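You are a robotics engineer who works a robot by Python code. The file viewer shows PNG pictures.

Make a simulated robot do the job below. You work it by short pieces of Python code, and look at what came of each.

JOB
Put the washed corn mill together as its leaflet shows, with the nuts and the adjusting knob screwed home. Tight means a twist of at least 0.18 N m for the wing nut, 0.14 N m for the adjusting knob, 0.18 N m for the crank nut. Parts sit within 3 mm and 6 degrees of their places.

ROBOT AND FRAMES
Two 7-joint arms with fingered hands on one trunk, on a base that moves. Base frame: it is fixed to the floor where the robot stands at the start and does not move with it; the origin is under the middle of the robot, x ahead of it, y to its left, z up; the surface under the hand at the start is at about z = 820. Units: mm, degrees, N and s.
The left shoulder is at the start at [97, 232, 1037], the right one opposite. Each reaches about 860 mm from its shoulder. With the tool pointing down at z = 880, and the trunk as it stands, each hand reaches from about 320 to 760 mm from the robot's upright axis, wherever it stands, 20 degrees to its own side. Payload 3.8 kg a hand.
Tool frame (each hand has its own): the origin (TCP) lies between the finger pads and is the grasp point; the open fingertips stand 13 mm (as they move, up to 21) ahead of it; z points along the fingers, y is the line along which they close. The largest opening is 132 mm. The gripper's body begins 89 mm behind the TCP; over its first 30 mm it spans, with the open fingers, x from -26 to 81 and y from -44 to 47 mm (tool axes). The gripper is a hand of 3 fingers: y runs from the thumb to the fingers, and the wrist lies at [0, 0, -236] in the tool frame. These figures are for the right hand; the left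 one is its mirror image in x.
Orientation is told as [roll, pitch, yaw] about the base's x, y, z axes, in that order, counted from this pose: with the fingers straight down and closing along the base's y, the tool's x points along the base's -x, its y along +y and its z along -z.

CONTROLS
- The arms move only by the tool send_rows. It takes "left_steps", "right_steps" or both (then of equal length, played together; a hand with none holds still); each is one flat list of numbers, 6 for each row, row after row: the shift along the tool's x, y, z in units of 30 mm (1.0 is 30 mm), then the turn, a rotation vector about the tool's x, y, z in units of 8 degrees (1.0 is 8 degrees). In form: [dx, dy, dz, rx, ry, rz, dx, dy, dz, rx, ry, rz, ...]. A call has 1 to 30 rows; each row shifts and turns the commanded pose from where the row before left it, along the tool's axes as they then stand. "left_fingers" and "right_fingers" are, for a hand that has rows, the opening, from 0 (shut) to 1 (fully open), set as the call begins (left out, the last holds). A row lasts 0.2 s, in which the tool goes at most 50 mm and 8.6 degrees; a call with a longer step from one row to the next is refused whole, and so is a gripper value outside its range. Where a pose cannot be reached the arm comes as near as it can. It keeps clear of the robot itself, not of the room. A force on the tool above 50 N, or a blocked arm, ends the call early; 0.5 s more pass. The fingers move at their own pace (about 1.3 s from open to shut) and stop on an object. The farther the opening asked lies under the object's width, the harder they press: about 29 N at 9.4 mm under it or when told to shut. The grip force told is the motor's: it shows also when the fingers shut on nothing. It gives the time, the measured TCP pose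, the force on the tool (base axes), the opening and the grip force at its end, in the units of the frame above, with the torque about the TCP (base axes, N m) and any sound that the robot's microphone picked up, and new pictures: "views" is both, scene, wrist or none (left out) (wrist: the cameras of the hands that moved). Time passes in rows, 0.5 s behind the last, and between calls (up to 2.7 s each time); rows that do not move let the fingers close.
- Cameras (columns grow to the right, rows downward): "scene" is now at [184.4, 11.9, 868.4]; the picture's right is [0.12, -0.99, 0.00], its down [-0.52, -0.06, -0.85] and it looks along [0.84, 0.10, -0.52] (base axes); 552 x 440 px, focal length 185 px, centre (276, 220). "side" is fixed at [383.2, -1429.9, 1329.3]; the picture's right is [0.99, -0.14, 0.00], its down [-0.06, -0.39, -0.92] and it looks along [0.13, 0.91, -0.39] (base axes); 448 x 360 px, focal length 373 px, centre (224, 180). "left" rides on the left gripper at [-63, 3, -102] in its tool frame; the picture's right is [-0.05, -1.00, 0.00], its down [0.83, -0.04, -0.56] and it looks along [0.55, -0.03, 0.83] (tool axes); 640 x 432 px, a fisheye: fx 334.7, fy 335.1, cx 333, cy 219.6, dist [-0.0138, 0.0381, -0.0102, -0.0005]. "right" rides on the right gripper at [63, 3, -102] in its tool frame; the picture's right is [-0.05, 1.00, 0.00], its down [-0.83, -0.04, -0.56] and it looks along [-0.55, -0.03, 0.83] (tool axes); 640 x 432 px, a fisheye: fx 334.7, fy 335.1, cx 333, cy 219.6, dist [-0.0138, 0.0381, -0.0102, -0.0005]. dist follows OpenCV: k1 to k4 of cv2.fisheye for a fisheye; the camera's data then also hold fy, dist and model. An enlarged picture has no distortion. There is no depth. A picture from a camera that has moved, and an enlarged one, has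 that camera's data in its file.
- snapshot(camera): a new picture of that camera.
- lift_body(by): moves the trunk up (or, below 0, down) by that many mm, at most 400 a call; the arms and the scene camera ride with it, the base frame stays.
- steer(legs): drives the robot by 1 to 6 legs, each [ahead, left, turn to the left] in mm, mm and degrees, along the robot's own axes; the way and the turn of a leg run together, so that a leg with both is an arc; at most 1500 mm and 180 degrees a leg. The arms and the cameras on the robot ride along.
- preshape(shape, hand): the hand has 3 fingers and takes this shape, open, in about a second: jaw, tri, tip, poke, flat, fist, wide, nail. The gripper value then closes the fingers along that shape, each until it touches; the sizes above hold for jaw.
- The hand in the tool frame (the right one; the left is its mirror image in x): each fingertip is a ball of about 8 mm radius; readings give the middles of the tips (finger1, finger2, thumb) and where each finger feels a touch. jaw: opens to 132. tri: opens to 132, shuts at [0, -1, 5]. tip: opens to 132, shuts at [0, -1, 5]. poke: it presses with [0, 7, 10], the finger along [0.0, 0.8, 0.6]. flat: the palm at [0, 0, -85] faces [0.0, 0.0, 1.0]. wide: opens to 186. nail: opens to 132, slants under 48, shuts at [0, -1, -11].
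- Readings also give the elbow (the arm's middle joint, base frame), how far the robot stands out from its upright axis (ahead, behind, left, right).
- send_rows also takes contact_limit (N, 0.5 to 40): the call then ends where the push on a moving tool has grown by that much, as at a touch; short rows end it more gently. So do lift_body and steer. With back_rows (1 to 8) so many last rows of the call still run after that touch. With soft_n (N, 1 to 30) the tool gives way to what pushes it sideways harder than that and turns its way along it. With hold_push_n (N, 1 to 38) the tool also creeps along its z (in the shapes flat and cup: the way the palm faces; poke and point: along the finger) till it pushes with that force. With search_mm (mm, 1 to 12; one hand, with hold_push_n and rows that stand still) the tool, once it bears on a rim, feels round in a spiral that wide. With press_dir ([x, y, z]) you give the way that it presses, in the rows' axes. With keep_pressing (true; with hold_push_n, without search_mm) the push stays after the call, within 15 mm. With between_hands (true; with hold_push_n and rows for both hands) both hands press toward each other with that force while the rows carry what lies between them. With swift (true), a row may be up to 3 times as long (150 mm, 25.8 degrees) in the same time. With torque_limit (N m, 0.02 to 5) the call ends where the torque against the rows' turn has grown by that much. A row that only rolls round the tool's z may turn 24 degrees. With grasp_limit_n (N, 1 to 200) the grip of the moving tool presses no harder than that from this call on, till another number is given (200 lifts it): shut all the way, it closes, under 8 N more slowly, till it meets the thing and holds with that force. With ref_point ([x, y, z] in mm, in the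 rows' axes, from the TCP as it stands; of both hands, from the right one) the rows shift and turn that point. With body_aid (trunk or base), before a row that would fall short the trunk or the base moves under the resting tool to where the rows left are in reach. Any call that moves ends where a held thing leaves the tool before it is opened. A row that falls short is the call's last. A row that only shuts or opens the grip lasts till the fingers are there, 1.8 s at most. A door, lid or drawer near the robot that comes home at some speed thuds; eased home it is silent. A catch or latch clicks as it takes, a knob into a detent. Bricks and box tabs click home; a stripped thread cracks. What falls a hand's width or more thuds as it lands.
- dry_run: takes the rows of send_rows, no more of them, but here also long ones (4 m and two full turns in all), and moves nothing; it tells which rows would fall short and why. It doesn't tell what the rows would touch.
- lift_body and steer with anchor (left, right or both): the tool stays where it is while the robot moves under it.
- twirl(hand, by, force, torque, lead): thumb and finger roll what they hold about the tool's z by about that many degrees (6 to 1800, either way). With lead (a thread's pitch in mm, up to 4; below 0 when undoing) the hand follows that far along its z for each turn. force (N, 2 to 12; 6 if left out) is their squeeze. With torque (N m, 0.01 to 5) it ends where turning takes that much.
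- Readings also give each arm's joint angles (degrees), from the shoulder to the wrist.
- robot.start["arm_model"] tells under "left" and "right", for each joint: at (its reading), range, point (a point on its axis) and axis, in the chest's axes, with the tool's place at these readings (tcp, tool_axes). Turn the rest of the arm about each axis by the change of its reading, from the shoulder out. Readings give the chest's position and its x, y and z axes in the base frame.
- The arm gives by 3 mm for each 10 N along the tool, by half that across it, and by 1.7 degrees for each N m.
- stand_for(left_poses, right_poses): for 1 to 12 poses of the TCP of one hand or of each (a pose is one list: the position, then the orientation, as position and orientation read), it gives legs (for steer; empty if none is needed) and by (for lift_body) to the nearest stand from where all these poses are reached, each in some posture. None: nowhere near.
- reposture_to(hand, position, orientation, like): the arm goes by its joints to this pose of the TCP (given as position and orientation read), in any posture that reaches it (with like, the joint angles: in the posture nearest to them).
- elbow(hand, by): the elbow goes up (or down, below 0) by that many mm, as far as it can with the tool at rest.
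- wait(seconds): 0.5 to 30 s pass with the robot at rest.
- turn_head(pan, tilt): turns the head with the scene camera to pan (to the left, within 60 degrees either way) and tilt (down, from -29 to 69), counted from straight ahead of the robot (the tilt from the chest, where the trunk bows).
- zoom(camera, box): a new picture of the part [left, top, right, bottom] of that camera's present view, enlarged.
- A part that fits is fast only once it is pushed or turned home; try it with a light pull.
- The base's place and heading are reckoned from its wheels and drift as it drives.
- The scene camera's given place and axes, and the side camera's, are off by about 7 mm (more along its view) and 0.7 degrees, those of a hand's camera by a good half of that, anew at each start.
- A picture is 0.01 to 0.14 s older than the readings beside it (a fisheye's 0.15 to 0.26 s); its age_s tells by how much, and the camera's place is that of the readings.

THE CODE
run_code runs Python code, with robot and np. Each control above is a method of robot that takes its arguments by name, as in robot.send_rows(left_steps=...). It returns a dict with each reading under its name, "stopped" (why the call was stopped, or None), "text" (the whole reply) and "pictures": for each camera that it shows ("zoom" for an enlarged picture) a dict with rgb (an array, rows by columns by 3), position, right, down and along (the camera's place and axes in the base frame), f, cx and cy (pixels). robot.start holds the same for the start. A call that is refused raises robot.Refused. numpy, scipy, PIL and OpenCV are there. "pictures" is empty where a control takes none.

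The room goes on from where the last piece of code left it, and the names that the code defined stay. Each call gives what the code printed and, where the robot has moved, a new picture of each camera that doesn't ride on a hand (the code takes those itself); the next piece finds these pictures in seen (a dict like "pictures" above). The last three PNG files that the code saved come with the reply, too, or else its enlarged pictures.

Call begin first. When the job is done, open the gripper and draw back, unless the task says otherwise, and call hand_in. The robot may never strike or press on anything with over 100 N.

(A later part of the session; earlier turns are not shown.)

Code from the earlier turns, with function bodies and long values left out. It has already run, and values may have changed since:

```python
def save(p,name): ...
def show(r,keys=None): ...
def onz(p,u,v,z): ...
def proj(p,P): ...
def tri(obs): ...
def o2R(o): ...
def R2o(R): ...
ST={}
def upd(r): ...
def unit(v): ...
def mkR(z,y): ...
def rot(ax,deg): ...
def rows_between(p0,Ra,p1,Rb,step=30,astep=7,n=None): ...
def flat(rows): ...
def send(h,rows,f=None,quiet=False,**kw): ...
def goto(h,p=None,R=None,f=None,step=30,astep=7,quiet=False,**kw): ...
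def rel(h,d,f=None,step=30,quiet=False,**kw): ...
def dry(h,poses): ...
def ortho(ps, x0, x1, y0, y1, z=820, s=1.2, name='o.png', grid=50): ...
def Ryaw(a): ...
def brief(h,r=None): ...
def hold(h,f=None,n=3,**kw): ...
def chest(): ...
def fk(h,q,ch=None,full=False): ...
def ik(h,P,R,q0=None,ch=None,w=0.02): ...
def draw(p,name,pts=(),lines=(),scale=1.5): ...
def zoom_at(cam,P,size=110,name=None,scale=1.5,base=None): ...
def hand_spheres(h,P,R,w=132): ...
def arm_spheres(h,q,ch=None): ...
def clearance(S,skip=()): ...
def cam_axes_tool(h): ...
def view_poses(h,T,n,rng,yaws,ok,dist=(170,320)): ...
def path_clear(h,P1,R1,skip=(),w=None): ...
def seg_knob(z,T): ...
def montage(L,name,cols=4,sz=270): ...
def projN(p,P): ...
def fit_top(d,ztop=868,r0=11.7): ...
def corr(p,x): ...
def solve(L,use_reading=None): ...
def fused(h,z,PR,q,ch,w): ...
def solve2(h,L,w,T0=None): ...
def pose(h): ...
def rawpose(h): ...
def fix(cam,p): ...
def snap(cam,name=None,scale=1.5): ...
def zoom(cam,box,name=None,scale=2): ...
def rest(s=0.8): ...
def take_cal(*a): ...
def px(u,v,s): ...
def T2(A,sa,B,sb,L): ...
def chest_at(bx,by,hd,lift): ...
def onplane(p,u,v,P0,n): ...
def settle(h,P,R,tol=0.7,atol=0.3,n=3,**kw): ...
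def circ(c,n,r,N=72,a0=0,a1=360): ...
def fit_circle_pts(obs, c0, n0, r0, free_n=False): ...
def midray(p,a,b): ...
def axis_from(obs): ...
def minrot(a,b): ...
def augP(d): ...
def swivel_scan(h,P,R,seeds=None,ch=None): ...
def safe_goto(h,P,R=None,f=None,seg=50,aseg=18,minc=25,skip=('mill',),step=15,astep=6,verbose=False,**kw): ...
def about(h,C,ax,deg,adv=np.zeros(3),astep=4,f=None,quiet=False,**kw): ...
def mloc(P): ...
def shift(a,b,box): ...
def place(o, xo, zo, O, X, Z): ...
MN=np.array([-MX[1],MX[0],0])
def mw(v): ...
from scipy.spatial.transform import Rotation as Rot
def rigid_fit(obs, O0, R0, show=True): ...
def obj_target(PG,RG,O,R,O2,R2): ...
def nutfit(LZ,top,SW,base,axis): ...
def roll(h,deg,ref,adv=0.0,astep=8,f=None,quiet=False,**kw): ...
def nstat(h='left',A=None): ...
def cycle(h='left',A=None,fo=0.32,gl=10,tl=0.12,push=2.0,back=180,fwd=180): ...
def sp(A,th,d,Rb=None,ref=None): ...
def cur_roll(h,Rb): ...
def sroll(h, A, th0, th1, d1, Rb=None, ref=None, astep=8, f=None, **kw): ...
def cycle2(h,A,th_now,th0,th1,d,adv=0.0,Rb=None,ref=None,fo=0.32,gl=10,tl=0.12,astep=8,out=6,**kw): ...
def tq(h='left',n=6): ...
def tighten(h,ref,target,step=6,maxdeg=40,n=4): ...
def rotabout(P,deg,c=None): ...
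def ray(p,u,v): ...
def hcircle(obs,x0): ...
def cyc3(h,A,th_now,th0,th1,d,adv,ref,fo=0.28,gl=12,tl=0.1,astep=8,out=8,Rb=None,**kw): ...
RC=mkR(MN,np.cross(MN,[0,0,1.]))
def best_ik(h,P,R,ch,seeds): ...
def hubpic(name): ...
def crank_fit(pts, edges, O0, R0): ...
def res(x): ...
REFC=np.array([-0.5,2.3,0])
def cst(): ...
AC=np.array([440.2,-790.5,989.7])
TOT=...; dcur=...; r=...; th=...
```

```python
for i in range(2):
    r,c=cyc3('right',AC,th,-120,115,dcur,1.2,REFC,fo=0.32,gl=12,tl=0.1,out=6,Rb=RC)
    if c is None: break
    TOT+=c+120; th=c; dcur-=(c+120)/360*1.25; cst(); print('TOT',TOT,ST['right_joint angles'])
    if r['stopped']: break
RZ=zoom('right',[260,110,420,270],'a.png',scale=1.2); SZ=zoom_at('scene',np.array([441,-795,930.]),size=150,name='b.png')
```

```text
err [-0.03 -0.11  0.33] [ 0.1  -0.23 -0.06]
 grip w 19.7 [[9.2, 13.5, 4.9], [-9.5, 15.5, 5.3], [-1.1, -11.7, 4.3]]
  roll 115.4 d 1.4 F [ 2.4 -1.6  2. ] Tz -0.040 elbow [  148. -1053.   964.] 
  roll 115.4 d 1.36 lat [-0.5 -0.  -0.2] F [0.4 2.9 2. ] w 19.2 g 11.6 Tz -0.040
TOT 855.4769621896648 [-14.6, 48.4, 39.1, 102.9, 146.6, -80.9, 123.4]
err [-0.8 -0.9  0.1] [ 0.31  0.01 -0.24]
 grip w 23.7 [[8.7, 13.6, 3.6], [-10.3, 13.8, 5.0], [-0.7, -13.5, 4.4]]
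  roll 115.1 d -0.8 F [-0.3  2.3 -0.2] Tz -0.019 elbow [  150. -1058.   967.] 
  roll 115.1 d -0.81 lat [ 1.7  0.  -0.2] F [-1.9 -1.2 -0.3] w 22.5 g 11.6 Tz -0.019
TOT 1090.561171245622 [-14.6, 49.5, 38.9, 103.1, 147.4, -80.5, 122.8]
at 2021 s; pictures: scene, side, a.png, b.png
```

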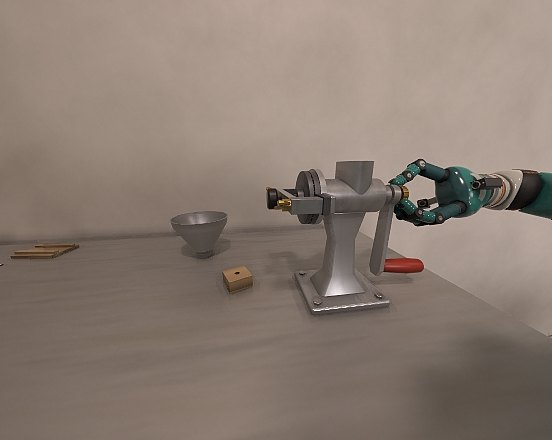

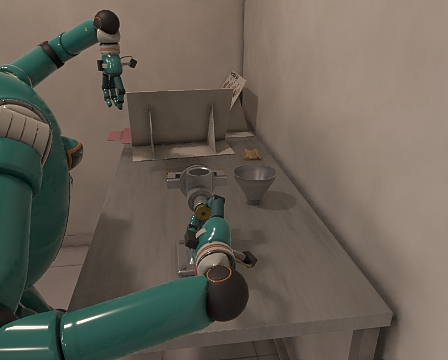

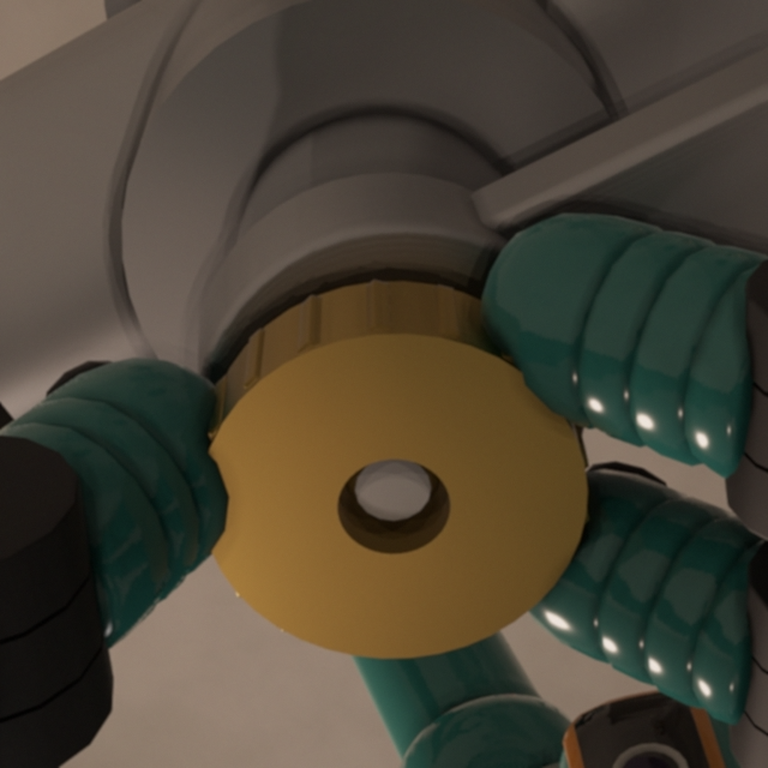

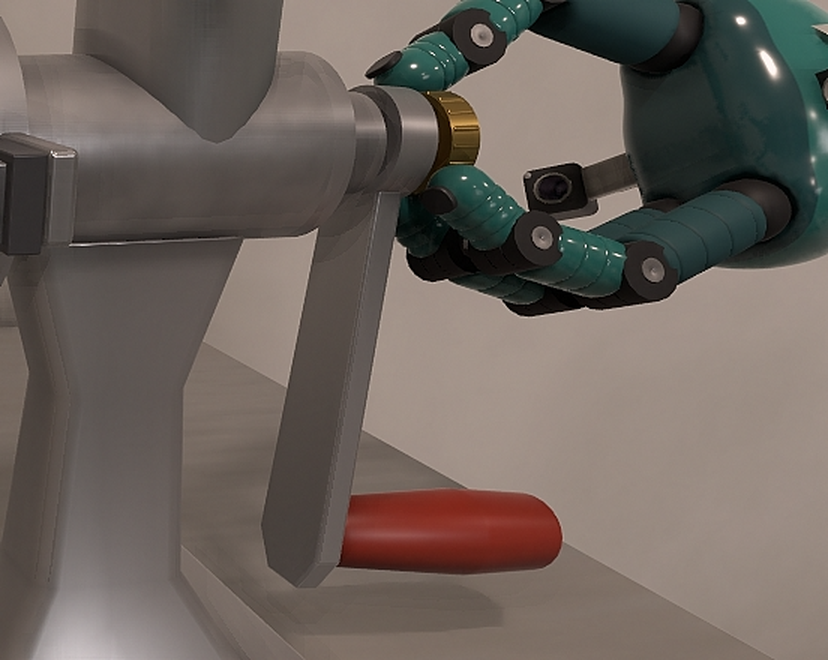

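```python
for i in range(1):
    r,c=cyc3('right',AC,th,-120,115,dcur,0.9,REFC,fo=0.32,gl=12,tl=0.08,out=6,Rb=RC,astep=8)
    if c is None: break
    TOT+=c+120; th=c; dcur-=(c+120)/360*1.25; cst(); print('TOT',TOT,dcur,ST['right_joint angles'])
    if r['stopped']: break
print(tq('right',4))
RZ=zoom('right',[260,110,420,270],'a.png',scale=1.2); SZ=zoom_at('scene',np.array([441,-795,930.]),size=150,name='b.png')
```

```text
err [0.86 0.12 0.66] [ 0.06 -0.14 -0.01]
 grip w 22.1 [[8.0, 13.0, 5.0], [-10.0, 12.7, 5.3], [-1.2, -12.6, 4.1]]
  roll 114.9 d 0.7 F [0.4 1.  0.3] Tz -0.050 elbow [  150. -1058.   974.] 
  roll 114.9 d 0.67 lat [ 0.7  0.  -0.9] F [-1.1 -0.   0.3] w 21.7 g 7.6 Tz -0.050
TOT 1325.4661252079695 0.2185203985834383 [-15.3, 49.6, 38.3, 102.9, 147.6, -80.2, 121.8]
(np.float64(-0.018), np.float64(0.008))
at 2046 s; pictures: scene, side, a.png, b.png
```

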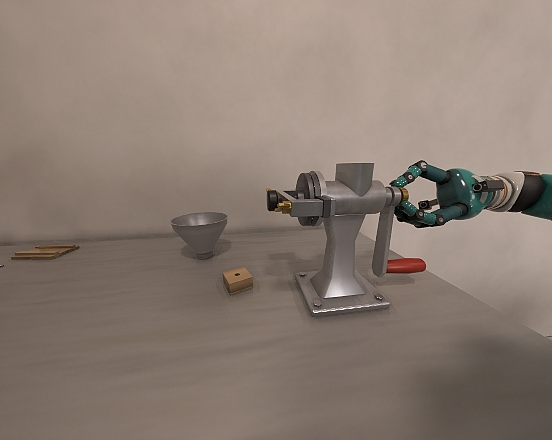

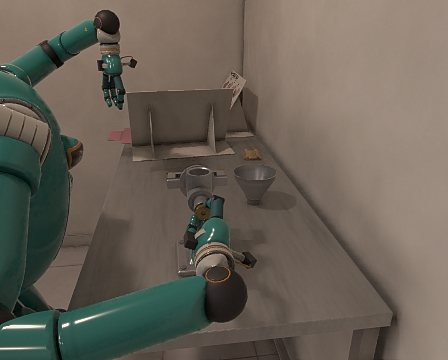

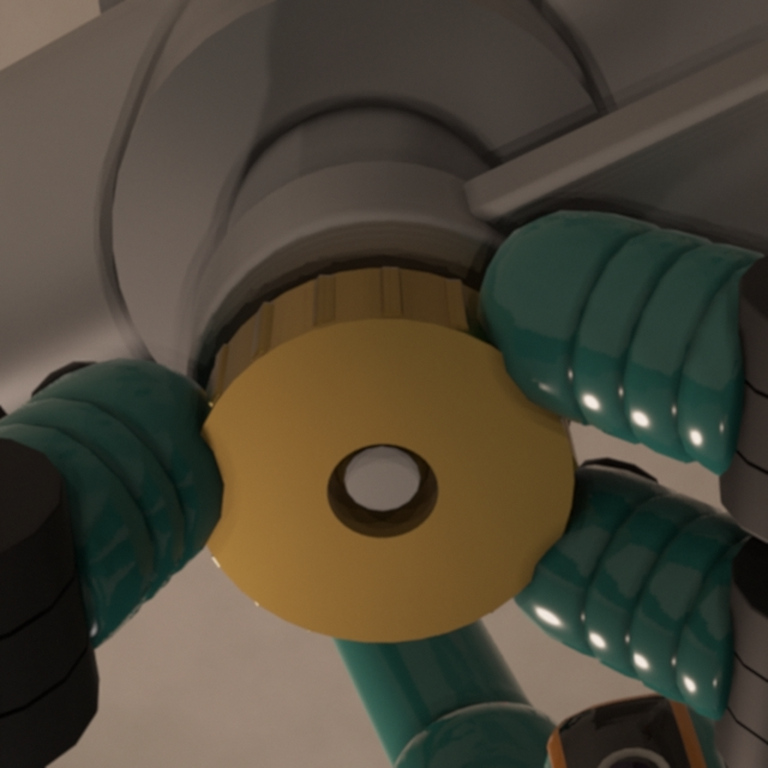

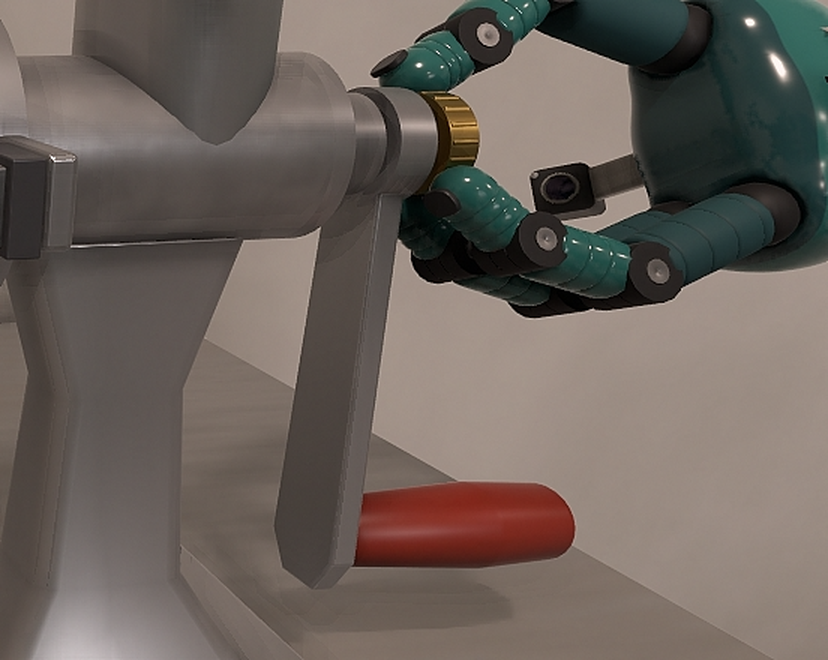

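```python
r,c=cyc3('right',AC,th,-100,-10,dcur+0.3,0.3,REFC,fo=0.32,gl=14,tl=0.08,out=6,Rb=RC,astep=4)
TOT+=c+100; th=c; dcur-=(c+100)/360*1.25; cst(); print('TOT',TOT,dcur,ST['right_joint angles'])
print(tq('right',4))
RZ=snap('right','a.png'); SZ=zoom_at('scene',np.array([441,-795,930.]),size=150,name='b.png'); SD=zoom_at('side',np.array([441,-795,920.]),size=110,name='c.png')
```

```text
err [ 0.1  -0.04  0.4 ] [-0.02  0.12  0.14]
 grip w 21.3 [[6.5, 13.9, 7.0], [-6.7, 15.2, 5.0], [0.1, -12.2, 4.3]]
  roll -84.4 d -0.4 F [ 0.1  0.8 -0.3] Tz -0.060 elbow [ 166. -978.  886.] stopped in row 5 (right hand): the torque grew by the amount asked; the commanded pose is now the measured one
  roll -84.4 d -0.43 lat [0.2 0.  0.2] F [ 0.8 -0.  -0.3] w 20.9 g 14.1 Tz -0.060
TOT 1341.0331288784243 0.16446830250546987 [0.9, 32.8, 51.5, 104.0, 129.8, -96.4, -59.6]
(np.float64(-0.084), np.float64(0.016))
at 2065 s; pictures: scene, side, a.png, b.png, c.png
```

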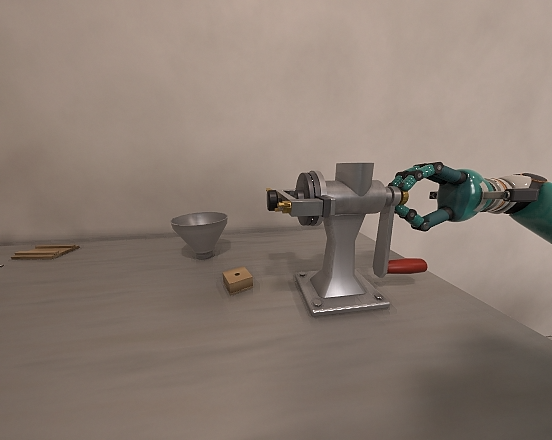

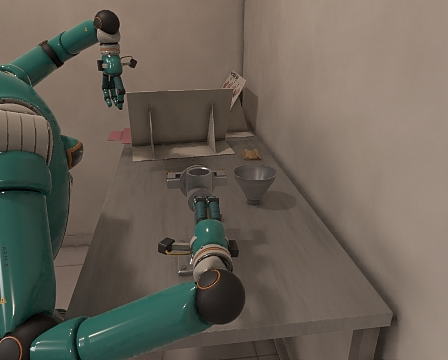

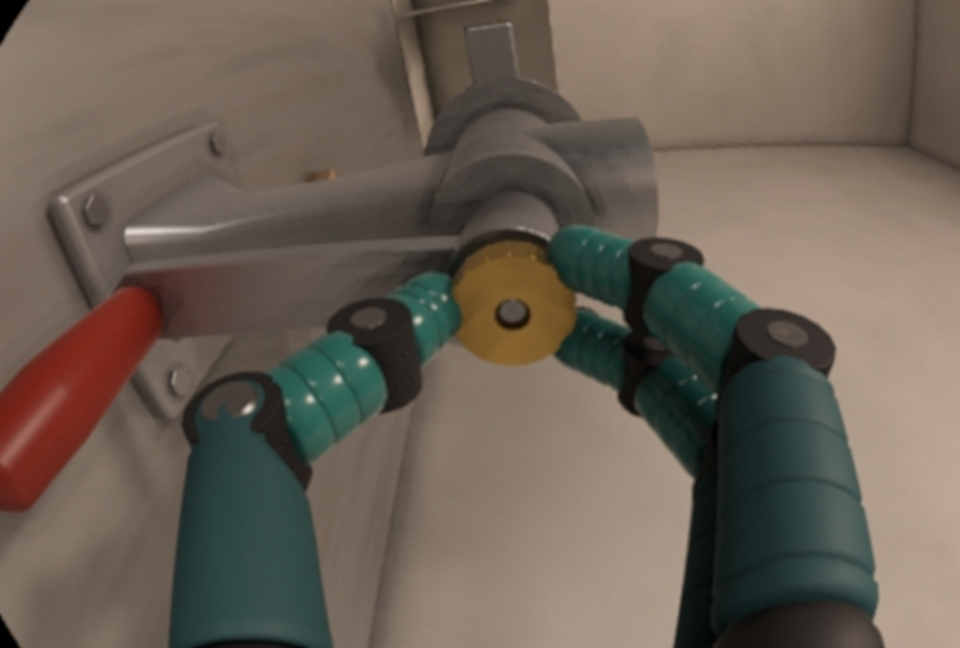

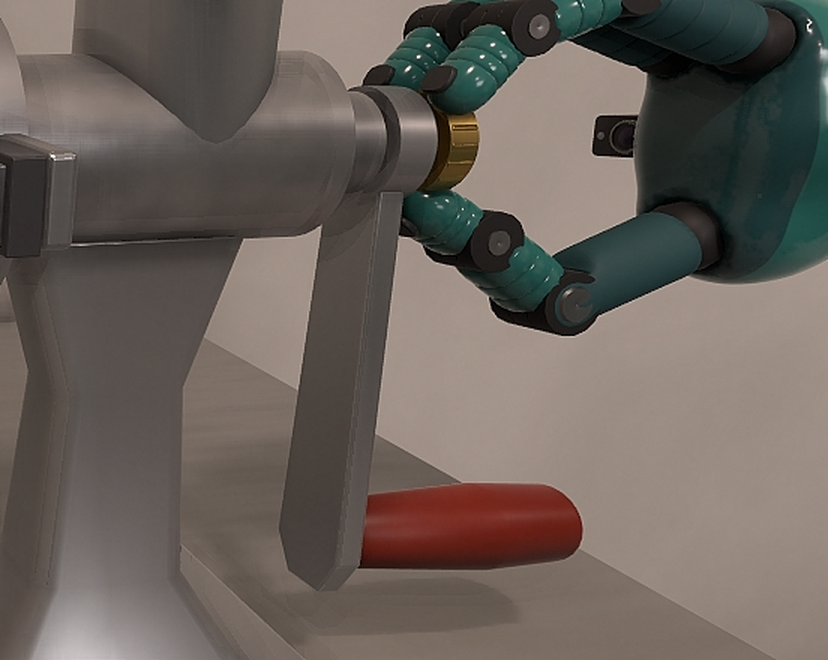

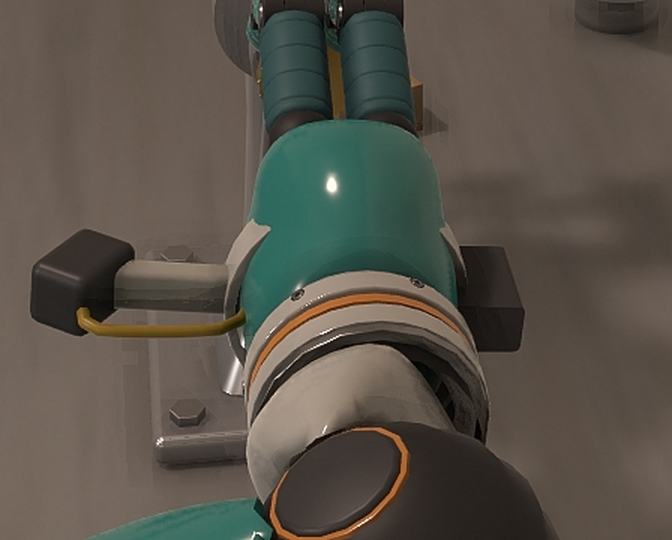

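```python
def crank_ang(pic=None):
    p=pic or snap('scene'); im=np.asarray(p['rgb']).astype(float)
    u=np.array(proj(p,np.array([430,-815,865.]))); m=(im[...,0]>1.9*im[...,1])&(im[...,0]>70)
    yy,xx=np.nonzero(m); k=(abs(xx-u[0])<80)&(abs(yy-u[1])<80); c=(xx[k].mean(),yy[k].mean())
    best=min(((np.linalg.norm(np.array(proj(p,AC+125*np.array([-np.sin(a),0,-np.cos(a)])+np.array([0,-27,0])))-c),np.degrees(a)) for a in np.radians(np.arange(-20,90,0.5))))
    return np.round(c,1),np.round(best,1)
print(crank_ang())
for i in range(5):
    r=roll('right',4,REFC,astep=2,quiet=True,torque_limit=0.15); t=tq('right',4)
    print('roll %.1f'%cur_roll('right',RC),t,np.round(ST['right_mean force'],1),ST['right_gripper_width'],crank_ang(),'stop' if r['stopped'] else '')
    if -t[0]>0.27: break
RZ=snap('right','a.png'); SZ=zoom_at('scene',np.array([441,-795,930.]),size=150,name='b.png')
```

```text
(array([406.9, 265.1]), array([0.9, 4. ]))
roll -80.3 (np.float64(-0.084), np.float64(0.017)) [-0.6  0.   0.4] 21.3 (array([409.3, 266.4]), array([0.8, 6.5])) 
roll -76.3 (np.float64(-0.07), np.float64(0.023)) [ 0.  -0.1  2.5] 21.3 (array([409.8, 266.4]), array([1., 7.])) 
roll -72.3 (np.float64(-0.054), np.float64(0.018)) [-0.3 -0.   0. ] 21.2 (array([409.5, 266.3]), array([1. , 6.5])) 
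roll -68.3 (np.float64(-0.021), np.float64(0.02)) [-0.4 -0.2  0.2] 21.2 (array([410.4, 266.4]), array([1.3, 7.5])) 
roll -64.3 (np.float64(-0.049), np.float64(0.011)) [-0.5  0.   0.3] 21.2 (array([410.5, 266.5]), array([1.3, 7.5]))
at 2079 s; pictures: scene, side, a.png, b.png
```

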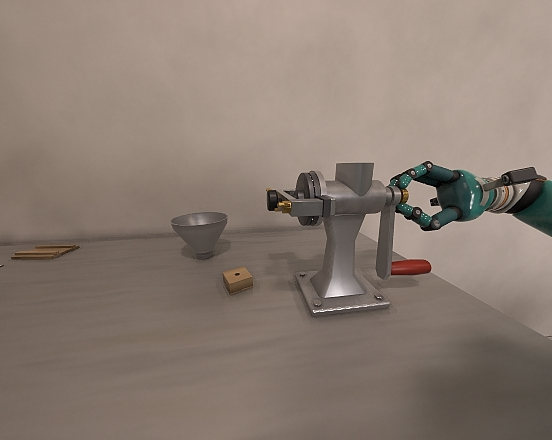

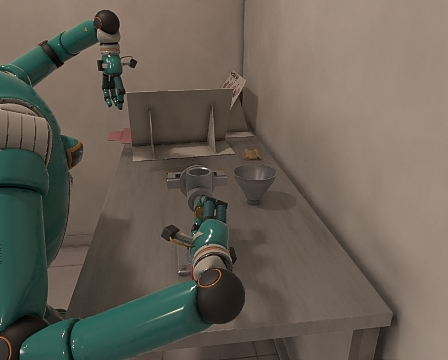

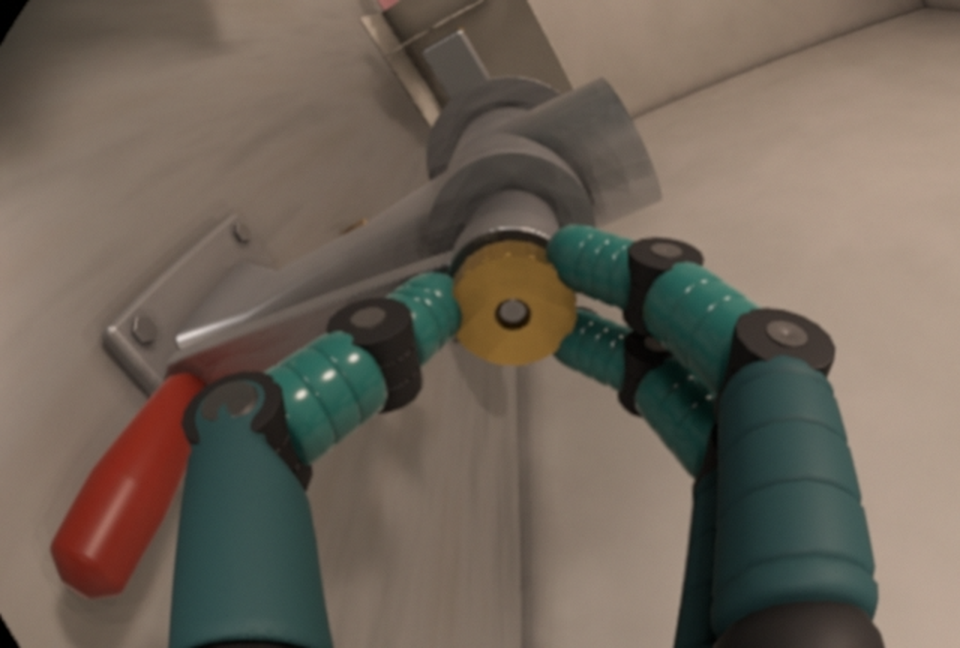

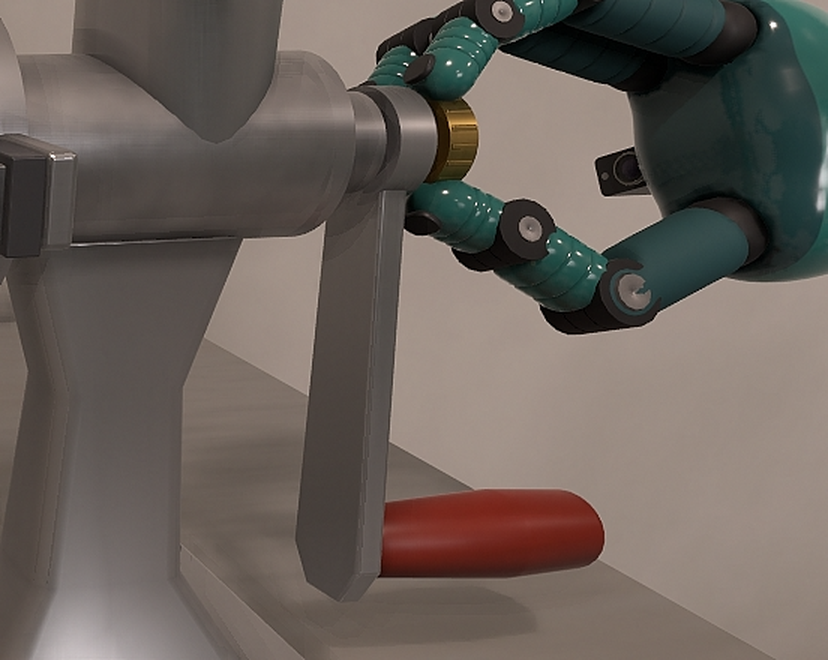

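```python
TOT+=20; th=cur_roll('right',RC)
def RB(yaw,tilt):
    z=np.array([np.cos(np.radians(tilt))*np.cos(np.radians(yaw)),np.cos(np.radians(tilt))*np.sin(np.radians(yaw)),-np.sin(np.radians(tilt))])
    y=unit(np.cross([0,0,1],z)); x=np.cross(y,z); return np.array([x,y,z]).T
print(RB(0,90).round(2),Ryaw(0).round(2))
for yaw,tilt in [(-30,25),(-40,25),(-45,30),(-45,40),(-35,45),(-30,55)]:
    R=RB(yaw,tilt); P=np.array([398,-800,868.])
    for q0 in (ST['left_joint angles'],[60,40,-40,60,-60,60,0]):
        q,e=ik('left',P,R,q0); _,_,pts=fk('left',q,None,True)
        print(yaw,tilt,q.round(),round(e,1),'elbow',pts[3].round(),'wrist',pts[5].round(),clearance(arm_spheres('left',q)))
    r=dry('left',[((290,-420,1080),RB(0,80)),((300,-600,1020),RB(yaw,55)),(P-R[:,2]*60,R),(P,R)])
```

```text
[[-1. -0.  0.]
 [ 0.  1.  0.]
 [-0.  0. -1.]] [[-1.  0.  0.]
 [ 0.  1.  0.]
 [ 0.  0. -1.]]
-30 25 [ 128.  -20. -110.   88. -164.   59.   38.] 0.0 elbow [ 225. -475. 1172.] wrist [ 212. -693.  968.] (110.9, 'mill2')
-30 25 [ 128.  -20. -110.   88. -164.   59.   38.] 0.0 elbow [ 225. -475. 1172.] wrist [ 212. -693.  968.] (110.9, 'mill2')
left hand would fall short: row 3, 4 (row 3: the arm would meet the robot's body; short by 105.0 mm and 14.0 degrees; another posture of the arm reaches the last pose; with body_aid the robot looks for a place from which the rows are in reach)
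left fingertips at the last pose, as now bent (base frame): [[419.0, -781.0, 877.0], [412.0, -776.0, 854.0], [386.0, -827.0, 866.0]]
-40 25 [ 145.  -23. -116.   88. -164.   48.   54.] 14.6 elbow [ 198. -514. 1226.] wrist [ 227. -681.  980.] (109.7, 'mill2')
-40 25 [ 145.  -23. -116.   88. -164.   48.   54.] 14.6 elbow [ 198. -514. 1226.] wrist [ 227. -681.  980.] (109.7, 'mill2')
left hand would fall short: row 3, 4 (row 3: the arm would meet the robot's body; short by 80.0 mm and 11.0 degrees; another posture of the arm reaches the last pose; with body_aid the robot looks for a place from which the rows are in reach)
left fingertips at the last pose, as now bent (base frame): [[422.0, -785.0, 877.0], [416.0, -779.0, 854.0], [381.0, -824.0, 866.0]]
-45 30 [  94.   -7.  -89.   90. -164.   48.  -18.] 3.8 elbow [ 231. -363. 1045.] wrist [ 257. -656.  991.] (75.8, 'mill2')
-45 30 [  94.   -7.  -89.   90. -164.   48.  -18.] 3.8 elbow [ 231. -363. 1045.] wrist [ 257. -656.  991.] (75.8, 'mill2')
left hand would fall short: row 3, 4 (row 3: joint 5 at its end (1 is at the shoulder); short by 8.0 mm and 1.0 degrees; another posture of the arm reaches the last pose; with body_aid the robot looks for a place from which the rows are in reach)
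left fingertips at the last pose, as now bent (base frame): [[424.0, -788.0, 876.0], [417.0, -780.0, 854.0], [379.0, -823.0, 866.0]]
-45 40 [ 104.   -8.  -89.   87. -147.   48.  -21.] 0.0 elbow [ 242. -383. 1091.] wrist [ 270. -672. 1020.] (67.1, 'mill2')
-45 40 [ 105.   -8.  -89.   87. -147.   48.  -21.] 0.0 elbow [ 242. -383. 1093.] wrist [ 270. -672. 1020.] (67.2, 'mill2')
every row is in reach
left fingertips at the last pose, as now bent (base frame): [[425.0, -789.0, 874.0], [415.0, -778.0, 855.0], [379.0, -823.0, 865.0]]
-35 45 [ 114.  -13.  -91.   83. -139.   54.  -10.] 0.0 elbow [ 241. -421. 1129.] wrist [ 261. -704. 1035.] (80.9, 'mill2')
-35 45 [ 114.  -13.  -92.   83. -138.   54.  -10.] 0.0 elbow [ 241. -422. 1132.] wrist [ 261. -704. 1035.] (81.2, 'mill2')
every row is in reach
left fingertips at the last pose, as now bent (base frame): [[423.0, -785.0, 873.0], [410.0, -775.0, 855.0], [383.0, -825.0, 865.0]]
-30 55 [ 121.  -17.  -90.   74. -119.   55.  -17.] 0.0 elbow [ 233. -453. 1157.] wrist [ 281. -732. 1062.] (85.1, 'mill2')
-30 55 [ 120.  -17.  -89.   74. -120.   56.  -18.] 0.0 elbow [ 234. -451. 1151.] wrist [ 281. -732. 1062.] (84.0, 'mill2')
every row is in reach
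left fingertips at the last pose, as now bent (base frame): [[422.0, -783.0, 871.0], [406.0, -773.0, 856.0], [385.0, -826.0, 865.0]]
at 2079 s; pictures: scene, side
```

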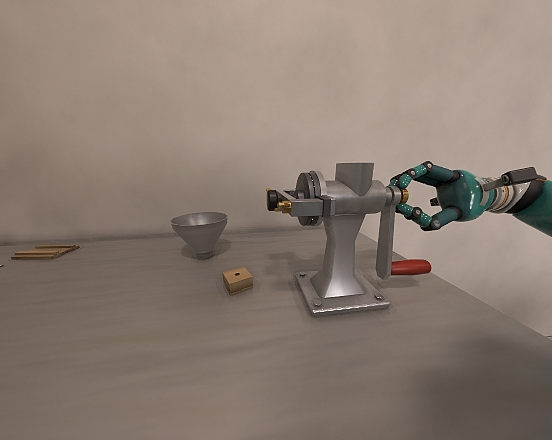

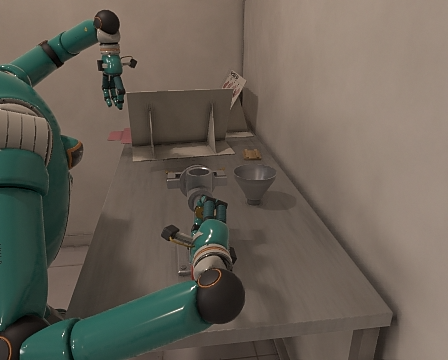

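```python
hold('right',f=0.32,n=4,quiet=True); rel('right',-MN*10,step=3,quiet=True); rest(0.5)
r=sroll('right',AC,th,0,10,RC,REFC,contact_limit=6); rest(0.5); th=0; print(crank_ang())
def hand_spheres(h,P,R):
    s=1 if h=='right' else -1
    return [(P+R@np.array(c,float),r) for c,r in [((0,0,2),19),((0,28,-45),24),((0,-30,-45),18),((0,0,-100),48),((68*s,0,-102),24),((0,0,-160),45),((0,0,-236),48)]]
def hh(S1,S2): return round(min(np.linalg.norm(a-b)-ra-rb for a,ra in S1 for b,rb in S2),1)
RBL=RB(-40,42)@rot([0,0,1],90); PB=np.array([392,-808,866.])
WP=[(np.array([280,-420,1085.]),RB(0,82)),(np.array([295,-600,1050.]),RB(-40,60)@rot([0,0,1],30)),(np.array([310,-710,970.]),RB(-40,48)@rot([0,0,1],90)),(PB+np.array([-45,15,25]),RBL),(PB,RBL)]
q=ST['left_joint angles']; p0,R0=pose('left'); SR=hand_spheres('right',*pose('right'))
for P,R in WP:
    rv=Rot.from_matrix(R0.T@R).as_rotvec()
    for t in (0.33,0.66,1):
        p=p0+(P-p0)*t; Rr=R0@Rot.from_rotvec(rv*t).as_matrix(); q,e=ik('left',p,Rr,q)
        S=hand_spheres('left',p,Rr); print(p.round(),q.round(),round(e,1),clearance(arm_spheres('left',q)),clearance(S,skip=('table',)),hh(S,SR))
    p0,R0=P,R
r=dry('left',WP)
```

```text
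(array([410.5, 266.8]), array([1.6, 7.5]))
[ 233. -276. 1089.] [123.  74. -73. 124. -63.  92. -20.] 0.0 (249.6, 'leaf2') (280.6, 'leaf2') 512.0
[ 256. -347. 1087.] [131.  63. -79. 123. -64.  85. -19.] 0.0 (257.7, 'leaf2') (229.6, 'mill2') 441.1
[ 280. -420. 1085.] [134.  50. -78. 119. -66.  82. -20.] 0.0 (272.8, 'leaf2') (162.4, 'mill2') 370.3
[ 285. -479. 1073.] [132.  43. -74. 123. -76.  77. -29.] 0.0 (274.1, 'leaf2') (112.6, 'mill2') 322.4
[ 290. -539. 1062.] [129.  36. -72. 125. -86.  72. -42.] 0.0 (275.4, 'leaf2') (76.6, 'mill2') 266.0
[ 295. -600. 1050.] [126.  29. -71. 124. -96.  67. -58.] 0.0 (279.4, 'leaf2') (63.7, 'mill2') 210.2
[ 300. -636. 1024.] [ 126.   22.  -75.  123. -107.   66.  -69.] 0.0 (247.9, 'mill2') (49.6, 'mill2') 174.0
[ 305. -673.  997.] [ 127.   15.  -80.  121. -118.   63.  -81.] 0.0 (219.1, 'mill2') (49.3, 'mill2') 142.0
[ 310. -710.  970.] [ 127.    9.  -85.  118. -128.   59.  -94.] 0.0 (191.9, 'mill2') (65.0, 'mill2') 116.0
[ 322. -737.  944.] [ 125.    3.  -88.  112. -134.   58.  -91.] 0.0 (166.0, 'mill2') (62.2, 'mill2') 97.1
[ 334. -765.  918.] [ 124.   -3.  -91.  105. -139.   56.  -89.] 0.0 (143.7, 'mill2') (53.5, 'mill') 78.4
[ 347. -793.  891.] [ 122.   -9.  -94.   97. -144.   53.  -87.] 0.0 (123.2, 'mill2') (45.5, 'mill') 61.9
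[ 362. -798.  883.] [ 120.  -10.  -95.   93. -143.   51.  -89.] 0.0 (109.6, 'mill2') (34.5, 'mill') 53.2
[ 377. -803.  874.] [ 119.  -11.  -95.   89. -143.   49.  -92.] 0.0 (96.0, 'mill2') (23.2, 'crank') 47.3
[ 392. -808.  866.] [ 117.  -13.  -96.   84. -142.   47.  -95.] 0.0 (82.1, 'mill2') (7.9, 'crank') 44.6
left hand would fall short: row 7 (row 7: the arm is stretched; short by 54.0 mm and 0.0 degrees; no clear posture reaches the last pose from here; it does with the base 71.0 mm ahead and -71.0 to the left; with body_aid the robot looks for a place from which the rows are in reach)
left fingertips at the last pose, as now bent (base frame): [[730.0, -635.0, 957.0], [732.0, -612.0, 950.0], [689.0, -634.0, 918.0]]
at 2085 s; pictures: scene, side
```

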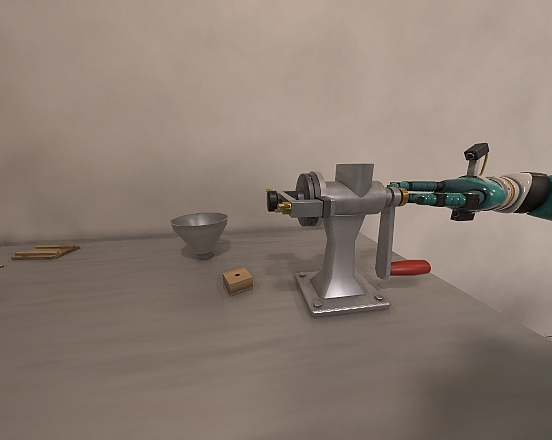

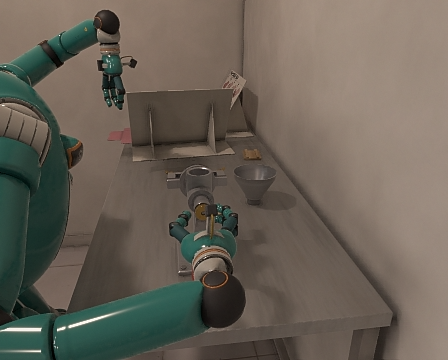

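```python
print(pose('left'),ST['left_position'],ST['left_orientation'])
for k in range(1,6):
    print(WP[k-1][0]); r=dry('left',WP[:k])
```

```text
(array([ 209.41, -204.43, 1090.49]), array([[-0.96,  0.12,  0.26],
       [ 0.17,  0.97,  0.18],
       [-0.23,  0.22, -0.95]])) [210.0, -205.5, 1090.3] [-0.1, -0.2, 29.0]
[ 280. -420. 1085.]
every row is in reach
left fingertips at the last pose, as now bent (base frame): [[392.0, -304.0, 1095.0], [372.0, -318.0, 1096.0], [417.0, -353.0, 1107.0]]
[ 295. -600. 1050.]
every row is in reach
left fingertips at the last pose, as now bent (base frame): [[543.0, -452.0, 1101.0], [526.0, -442.0, 1088.0], [507.0, -496.0, 1100.0]]
[ 310. -710.  970.]
every row is in reach
left fingertips at the last pose, as now bent (base frame): [[616.0, -577.0, 1057.0], [618.0, -554.0, 1049.0], [571.0, -574.0, 1022.0]]
[ 347. -793.  891.]
every row is in reach
left fingertips at the last pose, as now bent (base frame): [[688.0, -642.0, 990.0], [690.0, -619.0, 982.0], [647.0, -641.0, 950.0]]
[ 392. -808.  866.]
left hand would fall short: row 7 (row 7: the arm is stretched; short by 54.0 mm and 0.0 degrees; no clear posture reaches the last pose from here; it does with the base 71.0 mm ahead and -71.0 to the left; with body_aid the robot looks for a place from which the rows are in reach)
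left fingertips at the last pose, as now bent (base frame): [[730.0, -635.0, 957.0], [732.0, -612.0, 950.0], [689.0, -634.0, 918.0]]
at 2085 s; pictures: scene, side
```

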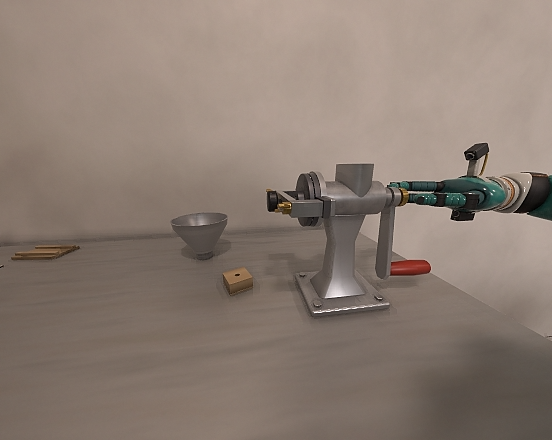

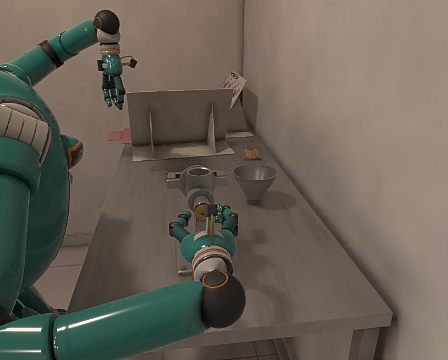

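```python
R0=np.array([[-1,0,0],[0,1,0],[0,0,-1.]])
import types,dis
used={}
def gl(code,out):
    for i in dis.get_instructions(code):
        if i.opname=='LOAD_GLOBAL': out.add(i.argval)
    for c_ in code.co_consts:
        if isinstance(c_,types.CodeType): gl(c_,out)
    return out
for n_,f_ in list(globals().items()):
    if isinstance(f_,types.FunctionType) and f_.__globals__ is globals():
        for g_ in gl(f_.__code__,set()):
            if g_ in globals() and not callable(globals()[g_]) and not isinstance(globals()[g_],types.ModuleType): used.setdefault(g_,[]).append(n_)
print({k:v[:4] for k,v in used.items()})
print(pose('left'),pose('right'))
r=dry('left',WP)
```

```text
{'R0': ['o2R', 'R2o'], 'ST': ['upd', 'pose', 'brief', 'chest'], 'robot': ['send', 'dry', '_snap', '_zoom'], 'Rd': ['Ryaw'], 'AM': ['fk', 'ik', 'view_poses'], 'OBST': ['clearance'], 'CT': ['view_poses', 'solve', 'fused'], 'KN': ['solve', 'solve2'], 'SZ': ['res'], 'R': ['res'], 'P': ['res'], 'RZ': ['res'], 'XC': ['fix'], 'WF': ['fix'], 'RI': ['augP'], 'MC': ['augP', 'mloc', 'mw'], 'po': ['augP'], 'MN': ['augP', 'mloc', 'mw', 'cst'], 'MX': ['mloc', 'mw'], 'UP': ['mw'], 'PG': ['nutfit'], 'RMILL': ['nstat'], 'RV': ['nstat', 'sp', 'sroll', 'cycle2'], 'REF': ['cycle', 'sp', 'sroll'], 'REFC': ['cst'], 'AC': ['cst', 'crank_ang'], 'RC': ['cst']}
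(array([ 209.41, -204.43, 1090.49]), array([[-0.87, -0.48,  0.  ],
       [-0.48,  0.87,  0.  ],
       [-0.  , -0.  , -1.  ]])) (array([ 437.03, -798.55,  991.22]), array([[-0.  ,  1.  , -0.01],
       [-0.  ,  0.01,  1.  ],
       [ 1.  ,  0.  ,  0.  ]]))
every row is in reach
left fingertips at the last pose, as now bent (base frame): [[403.0, -831.0, 882.0], [419.0, -814.0, 882.0], [381.0, -798.0, 841.0]]
at 2085 s; pictures: scene, side
```

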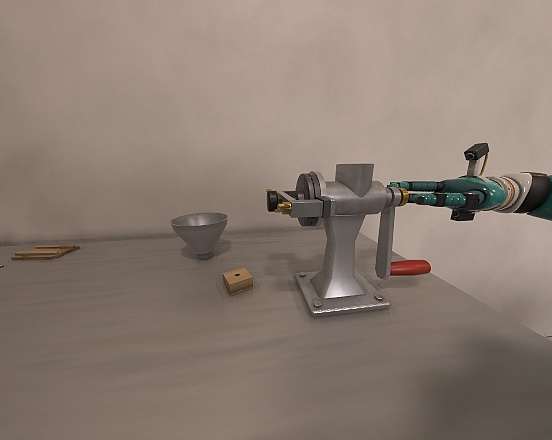

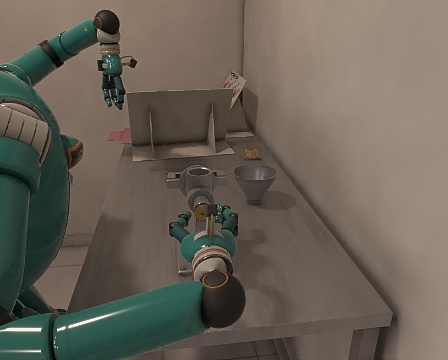

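```python
for thh in (-10,0,45,90):
    print(thh,hh(hand_spheres('left',PB,RBL),hand_spheres('right',*sp(AC,thh,0,RC,REFC))+[(sp(AC,thh,0,RC,REFC)[0]+sp(AC,thh,0,RC,REFC)[1]@np.array([0,s_*48,-45]),16) for s_ in (1,-1)]))
hold('left',f=0.04,n=4,quiet=True)
ok=True
for P_,R_ in WP[:4]:
    if ok: ok=safe_goto('left',P_,R_,verbose=True,step=12)
rest(0.6); cst()
a=snap('left','a.png'); b=snap('right','b.png')
```

```text
-10 35.6
0 43.1
45 52.2
90 36.1
[104.  73. -51. 123. -67. 105. -16.] [17.2, -46.2, 1236.9] (205.3, 'leaf2') 1.4
[107.  66. -51. 124. -68. 104. -13.] [62.1, -62.9, 1237.9] (183.8, 'leaf2') 1.1
[110.  58. -53. 124. -70. 102. -12.] [96.9, -81.3, 1241.3] (176.1, 'leaf2') 0.5
[116.  52. -57. 122. -70.  99. -13.] [130.0, -111.8, 1252.9] (187.3, 'leaf2') 0.5
[119.  44. -58. 119. -73.  99. -14.] [161.1, -140.6, 1253.5] (204.4, 'leaf2') 2.4
left: p=[ 281.4 -420.3 1086.3] o=[ 0.1 -8.   0. ] F=[0.8 0.4 0.9] T=[0.02 0.   0.  ] w=5.2 g=0.1 q=[119  44 -58 119 -73  99 -14] | stops so far: 2
   elbow [161.1, -140.6, 1253.5] (204.4, 'leaf2')
[119.  40. -57. 122. -78.  96. -21.] [175.6, -159.1, 1250.4] (210.5, 'leaf2') 1.4
[119.  36. -57. 124. -84.  93. -29.] [194.2, -175.5, 1242.4] (220.1, 'leaf2') 1.2
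[118.  32. -58. 125. -90.  89. -38.] [205.4, -197.2, 1236.4] (229.9, 'leaf2') 2.3
[117.  28. -59. 125. -95.  85. -48.] [213.6, -211.5, 1224.7] (239.4, 'leaf2') 1.4
[ 117.   24.  -61.  124. -100.   80.  -60.] [226.7, -229.1, 1212.9] (249.7, 'leaf2') 2.3
left: p=[ 295.3 -601.7 1048. ] o=[ 16.2 -25.7 -74.1] F=[ 0.3 -0.1 -0.2] T=[-0.05  0.    0.01] w=5.2 g=0.1 q=[ 117   24  -61  124 -100   80  -60] | stops so far: 2
   elbow [226.7, -229.1, 1212.9] (249.7, 'leaf2')
[ 118.   20.  -65.  124. -108.   78.  -69.] [235.4, -251.8, 1210.4] (241.1, 'mill2') 1.3
[ 119.   16.  -70.  123. -115.   75.  -79.] [240.5, -276.9, 1210.7] (221.4, 'mill2') 2.5
[ 120.   12.  -76.  121. -122.   71.  -88.] [245.3, -296.8, 1208.5] (202.6, 'mill2') 2.4
[ 122.    8.  -80.  118. -128.   66.  -98.] [248.0, -324.1, 1207.1] (185.3, 'mill2') 1.8
left: p=[ 308.9 -708.   969.6] o=[  41.9   -0.2 -129.7] F=[-0.4 -0.3  0.9] T=[ 0.   -0.02  0.01] w=5.2 g=0.1 q=[ 122    8  -80  118 -128   66  -98] | stops so far: 2
   elbow [248.0, -324.1, 1207.1] (185.3, 'mill2')
[ 120.    3.  -84.  113. -135.   64.  -97.] [248.9, -344.8, 1184.3] (158.0, 'mill2') 1.3
[ 118.   -3.  -87.  106. -140.   62.  -96.] [251.6, -371.0, 1160.1] (136.3, 'mill2') 1.8
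[ 115.   -8.  -90.   98. -145.   59.  -95.] [249.4, -397.1, 1135.7] (117.0, 'mill2') 1.9
left: p=[ 347.6 -794.   888.7] o=[  48.2    0.  -130.2] F=[-0.6  0.2  0.9] T=[0.01 0.02 0.  ] w=5.2 g=0.0 q=[ 115   -8  -90   98 -145   59  -95] | stops so far: 2
   elbow [249.4, -397.1, 1135.7] (117.0, 'mill2')
  roll 0.0 d 9.30 lat [0.1 0.  0.8] F [ 0.1  0.2 -0. ] w 42.4 g 0.1 Tz -0.000
at 2107 s; pictures: scene, side, a.png, b.png
```

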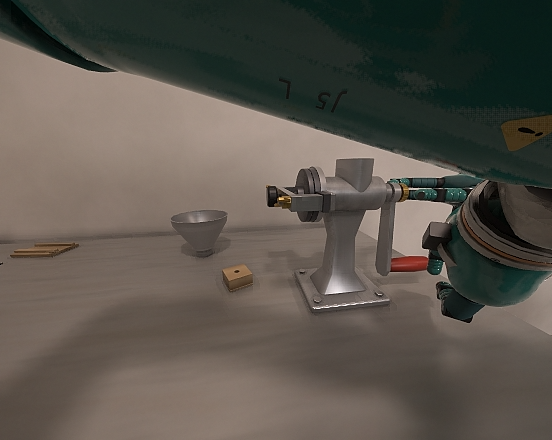

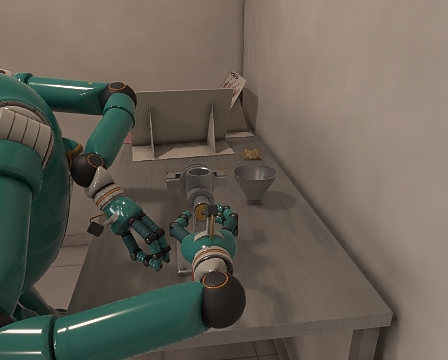

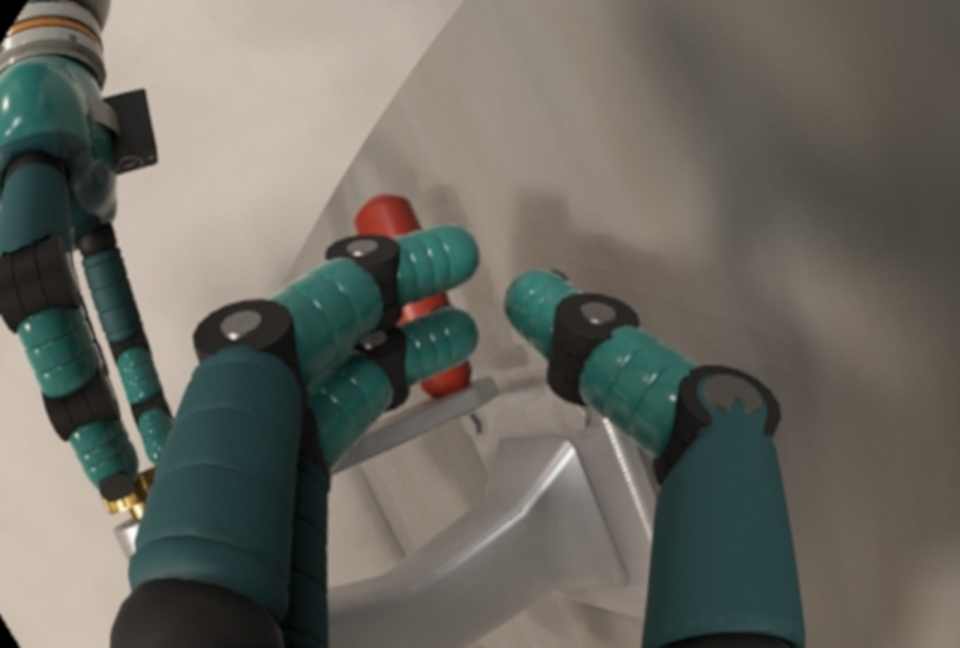

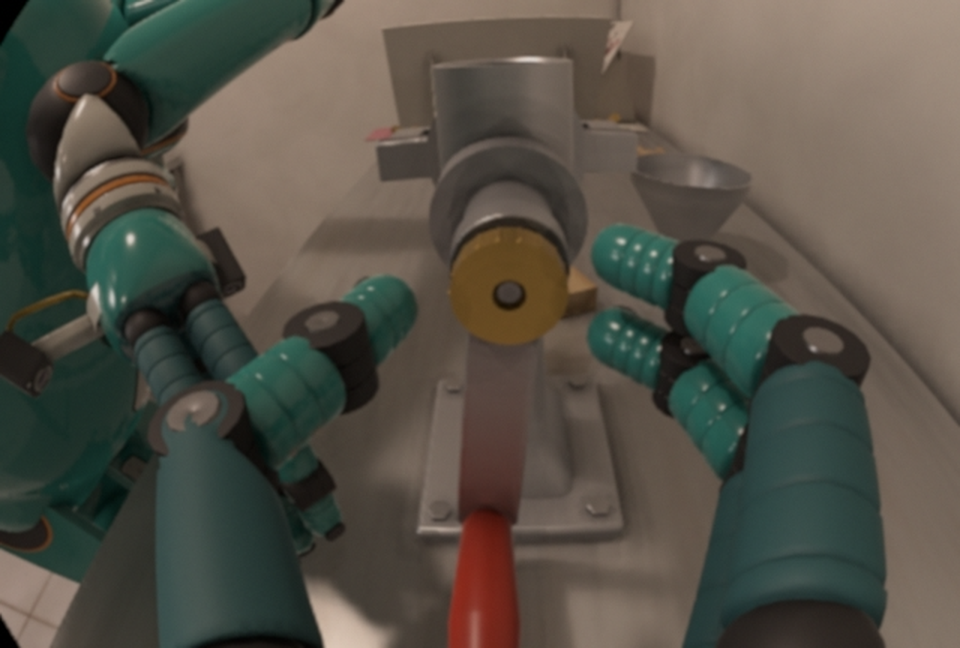

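```python
r=goto('left',(372,-812,860),RBL,step=5,contact_limit=3); rest(0.5)
r=goto('left',(385,-812,859),RBL,step=2,contact_limit=2); rest(0.8); print(ST['left_mean force'],r.get('left_touch'))
a=snap('left','a.png'); b=snap('right','b.png'); c=zoom_at('side',np.array([420,-810,900.]),size=110,name='c.png')
```

```text
left: p=[ 372.7 -809.7  860.3] o=[  48.2    0.1 -130.2] F=[0.1 0.5 0. ] T=[ 0.04 -0.04 -0.02] w=5.2 g=0.1 q=[ 113  -12  -93   88 -146   53  -97] | stops so far: 2
left: p=[ 385.5 -810.9  859.1] o=[  48.1    0.2 -129.8] F=[-0.8 -0.4  0.2] T=[-0.02  0.    0.  ] w=5.2 g=0.1 q=[ 113  -13  -93   85 -144   51  -99] | stops so far: 2
[-0.13, 0.06, -0.09] None
at 2112 s; pictures: scene, side, a.png, b.png, c.png
```

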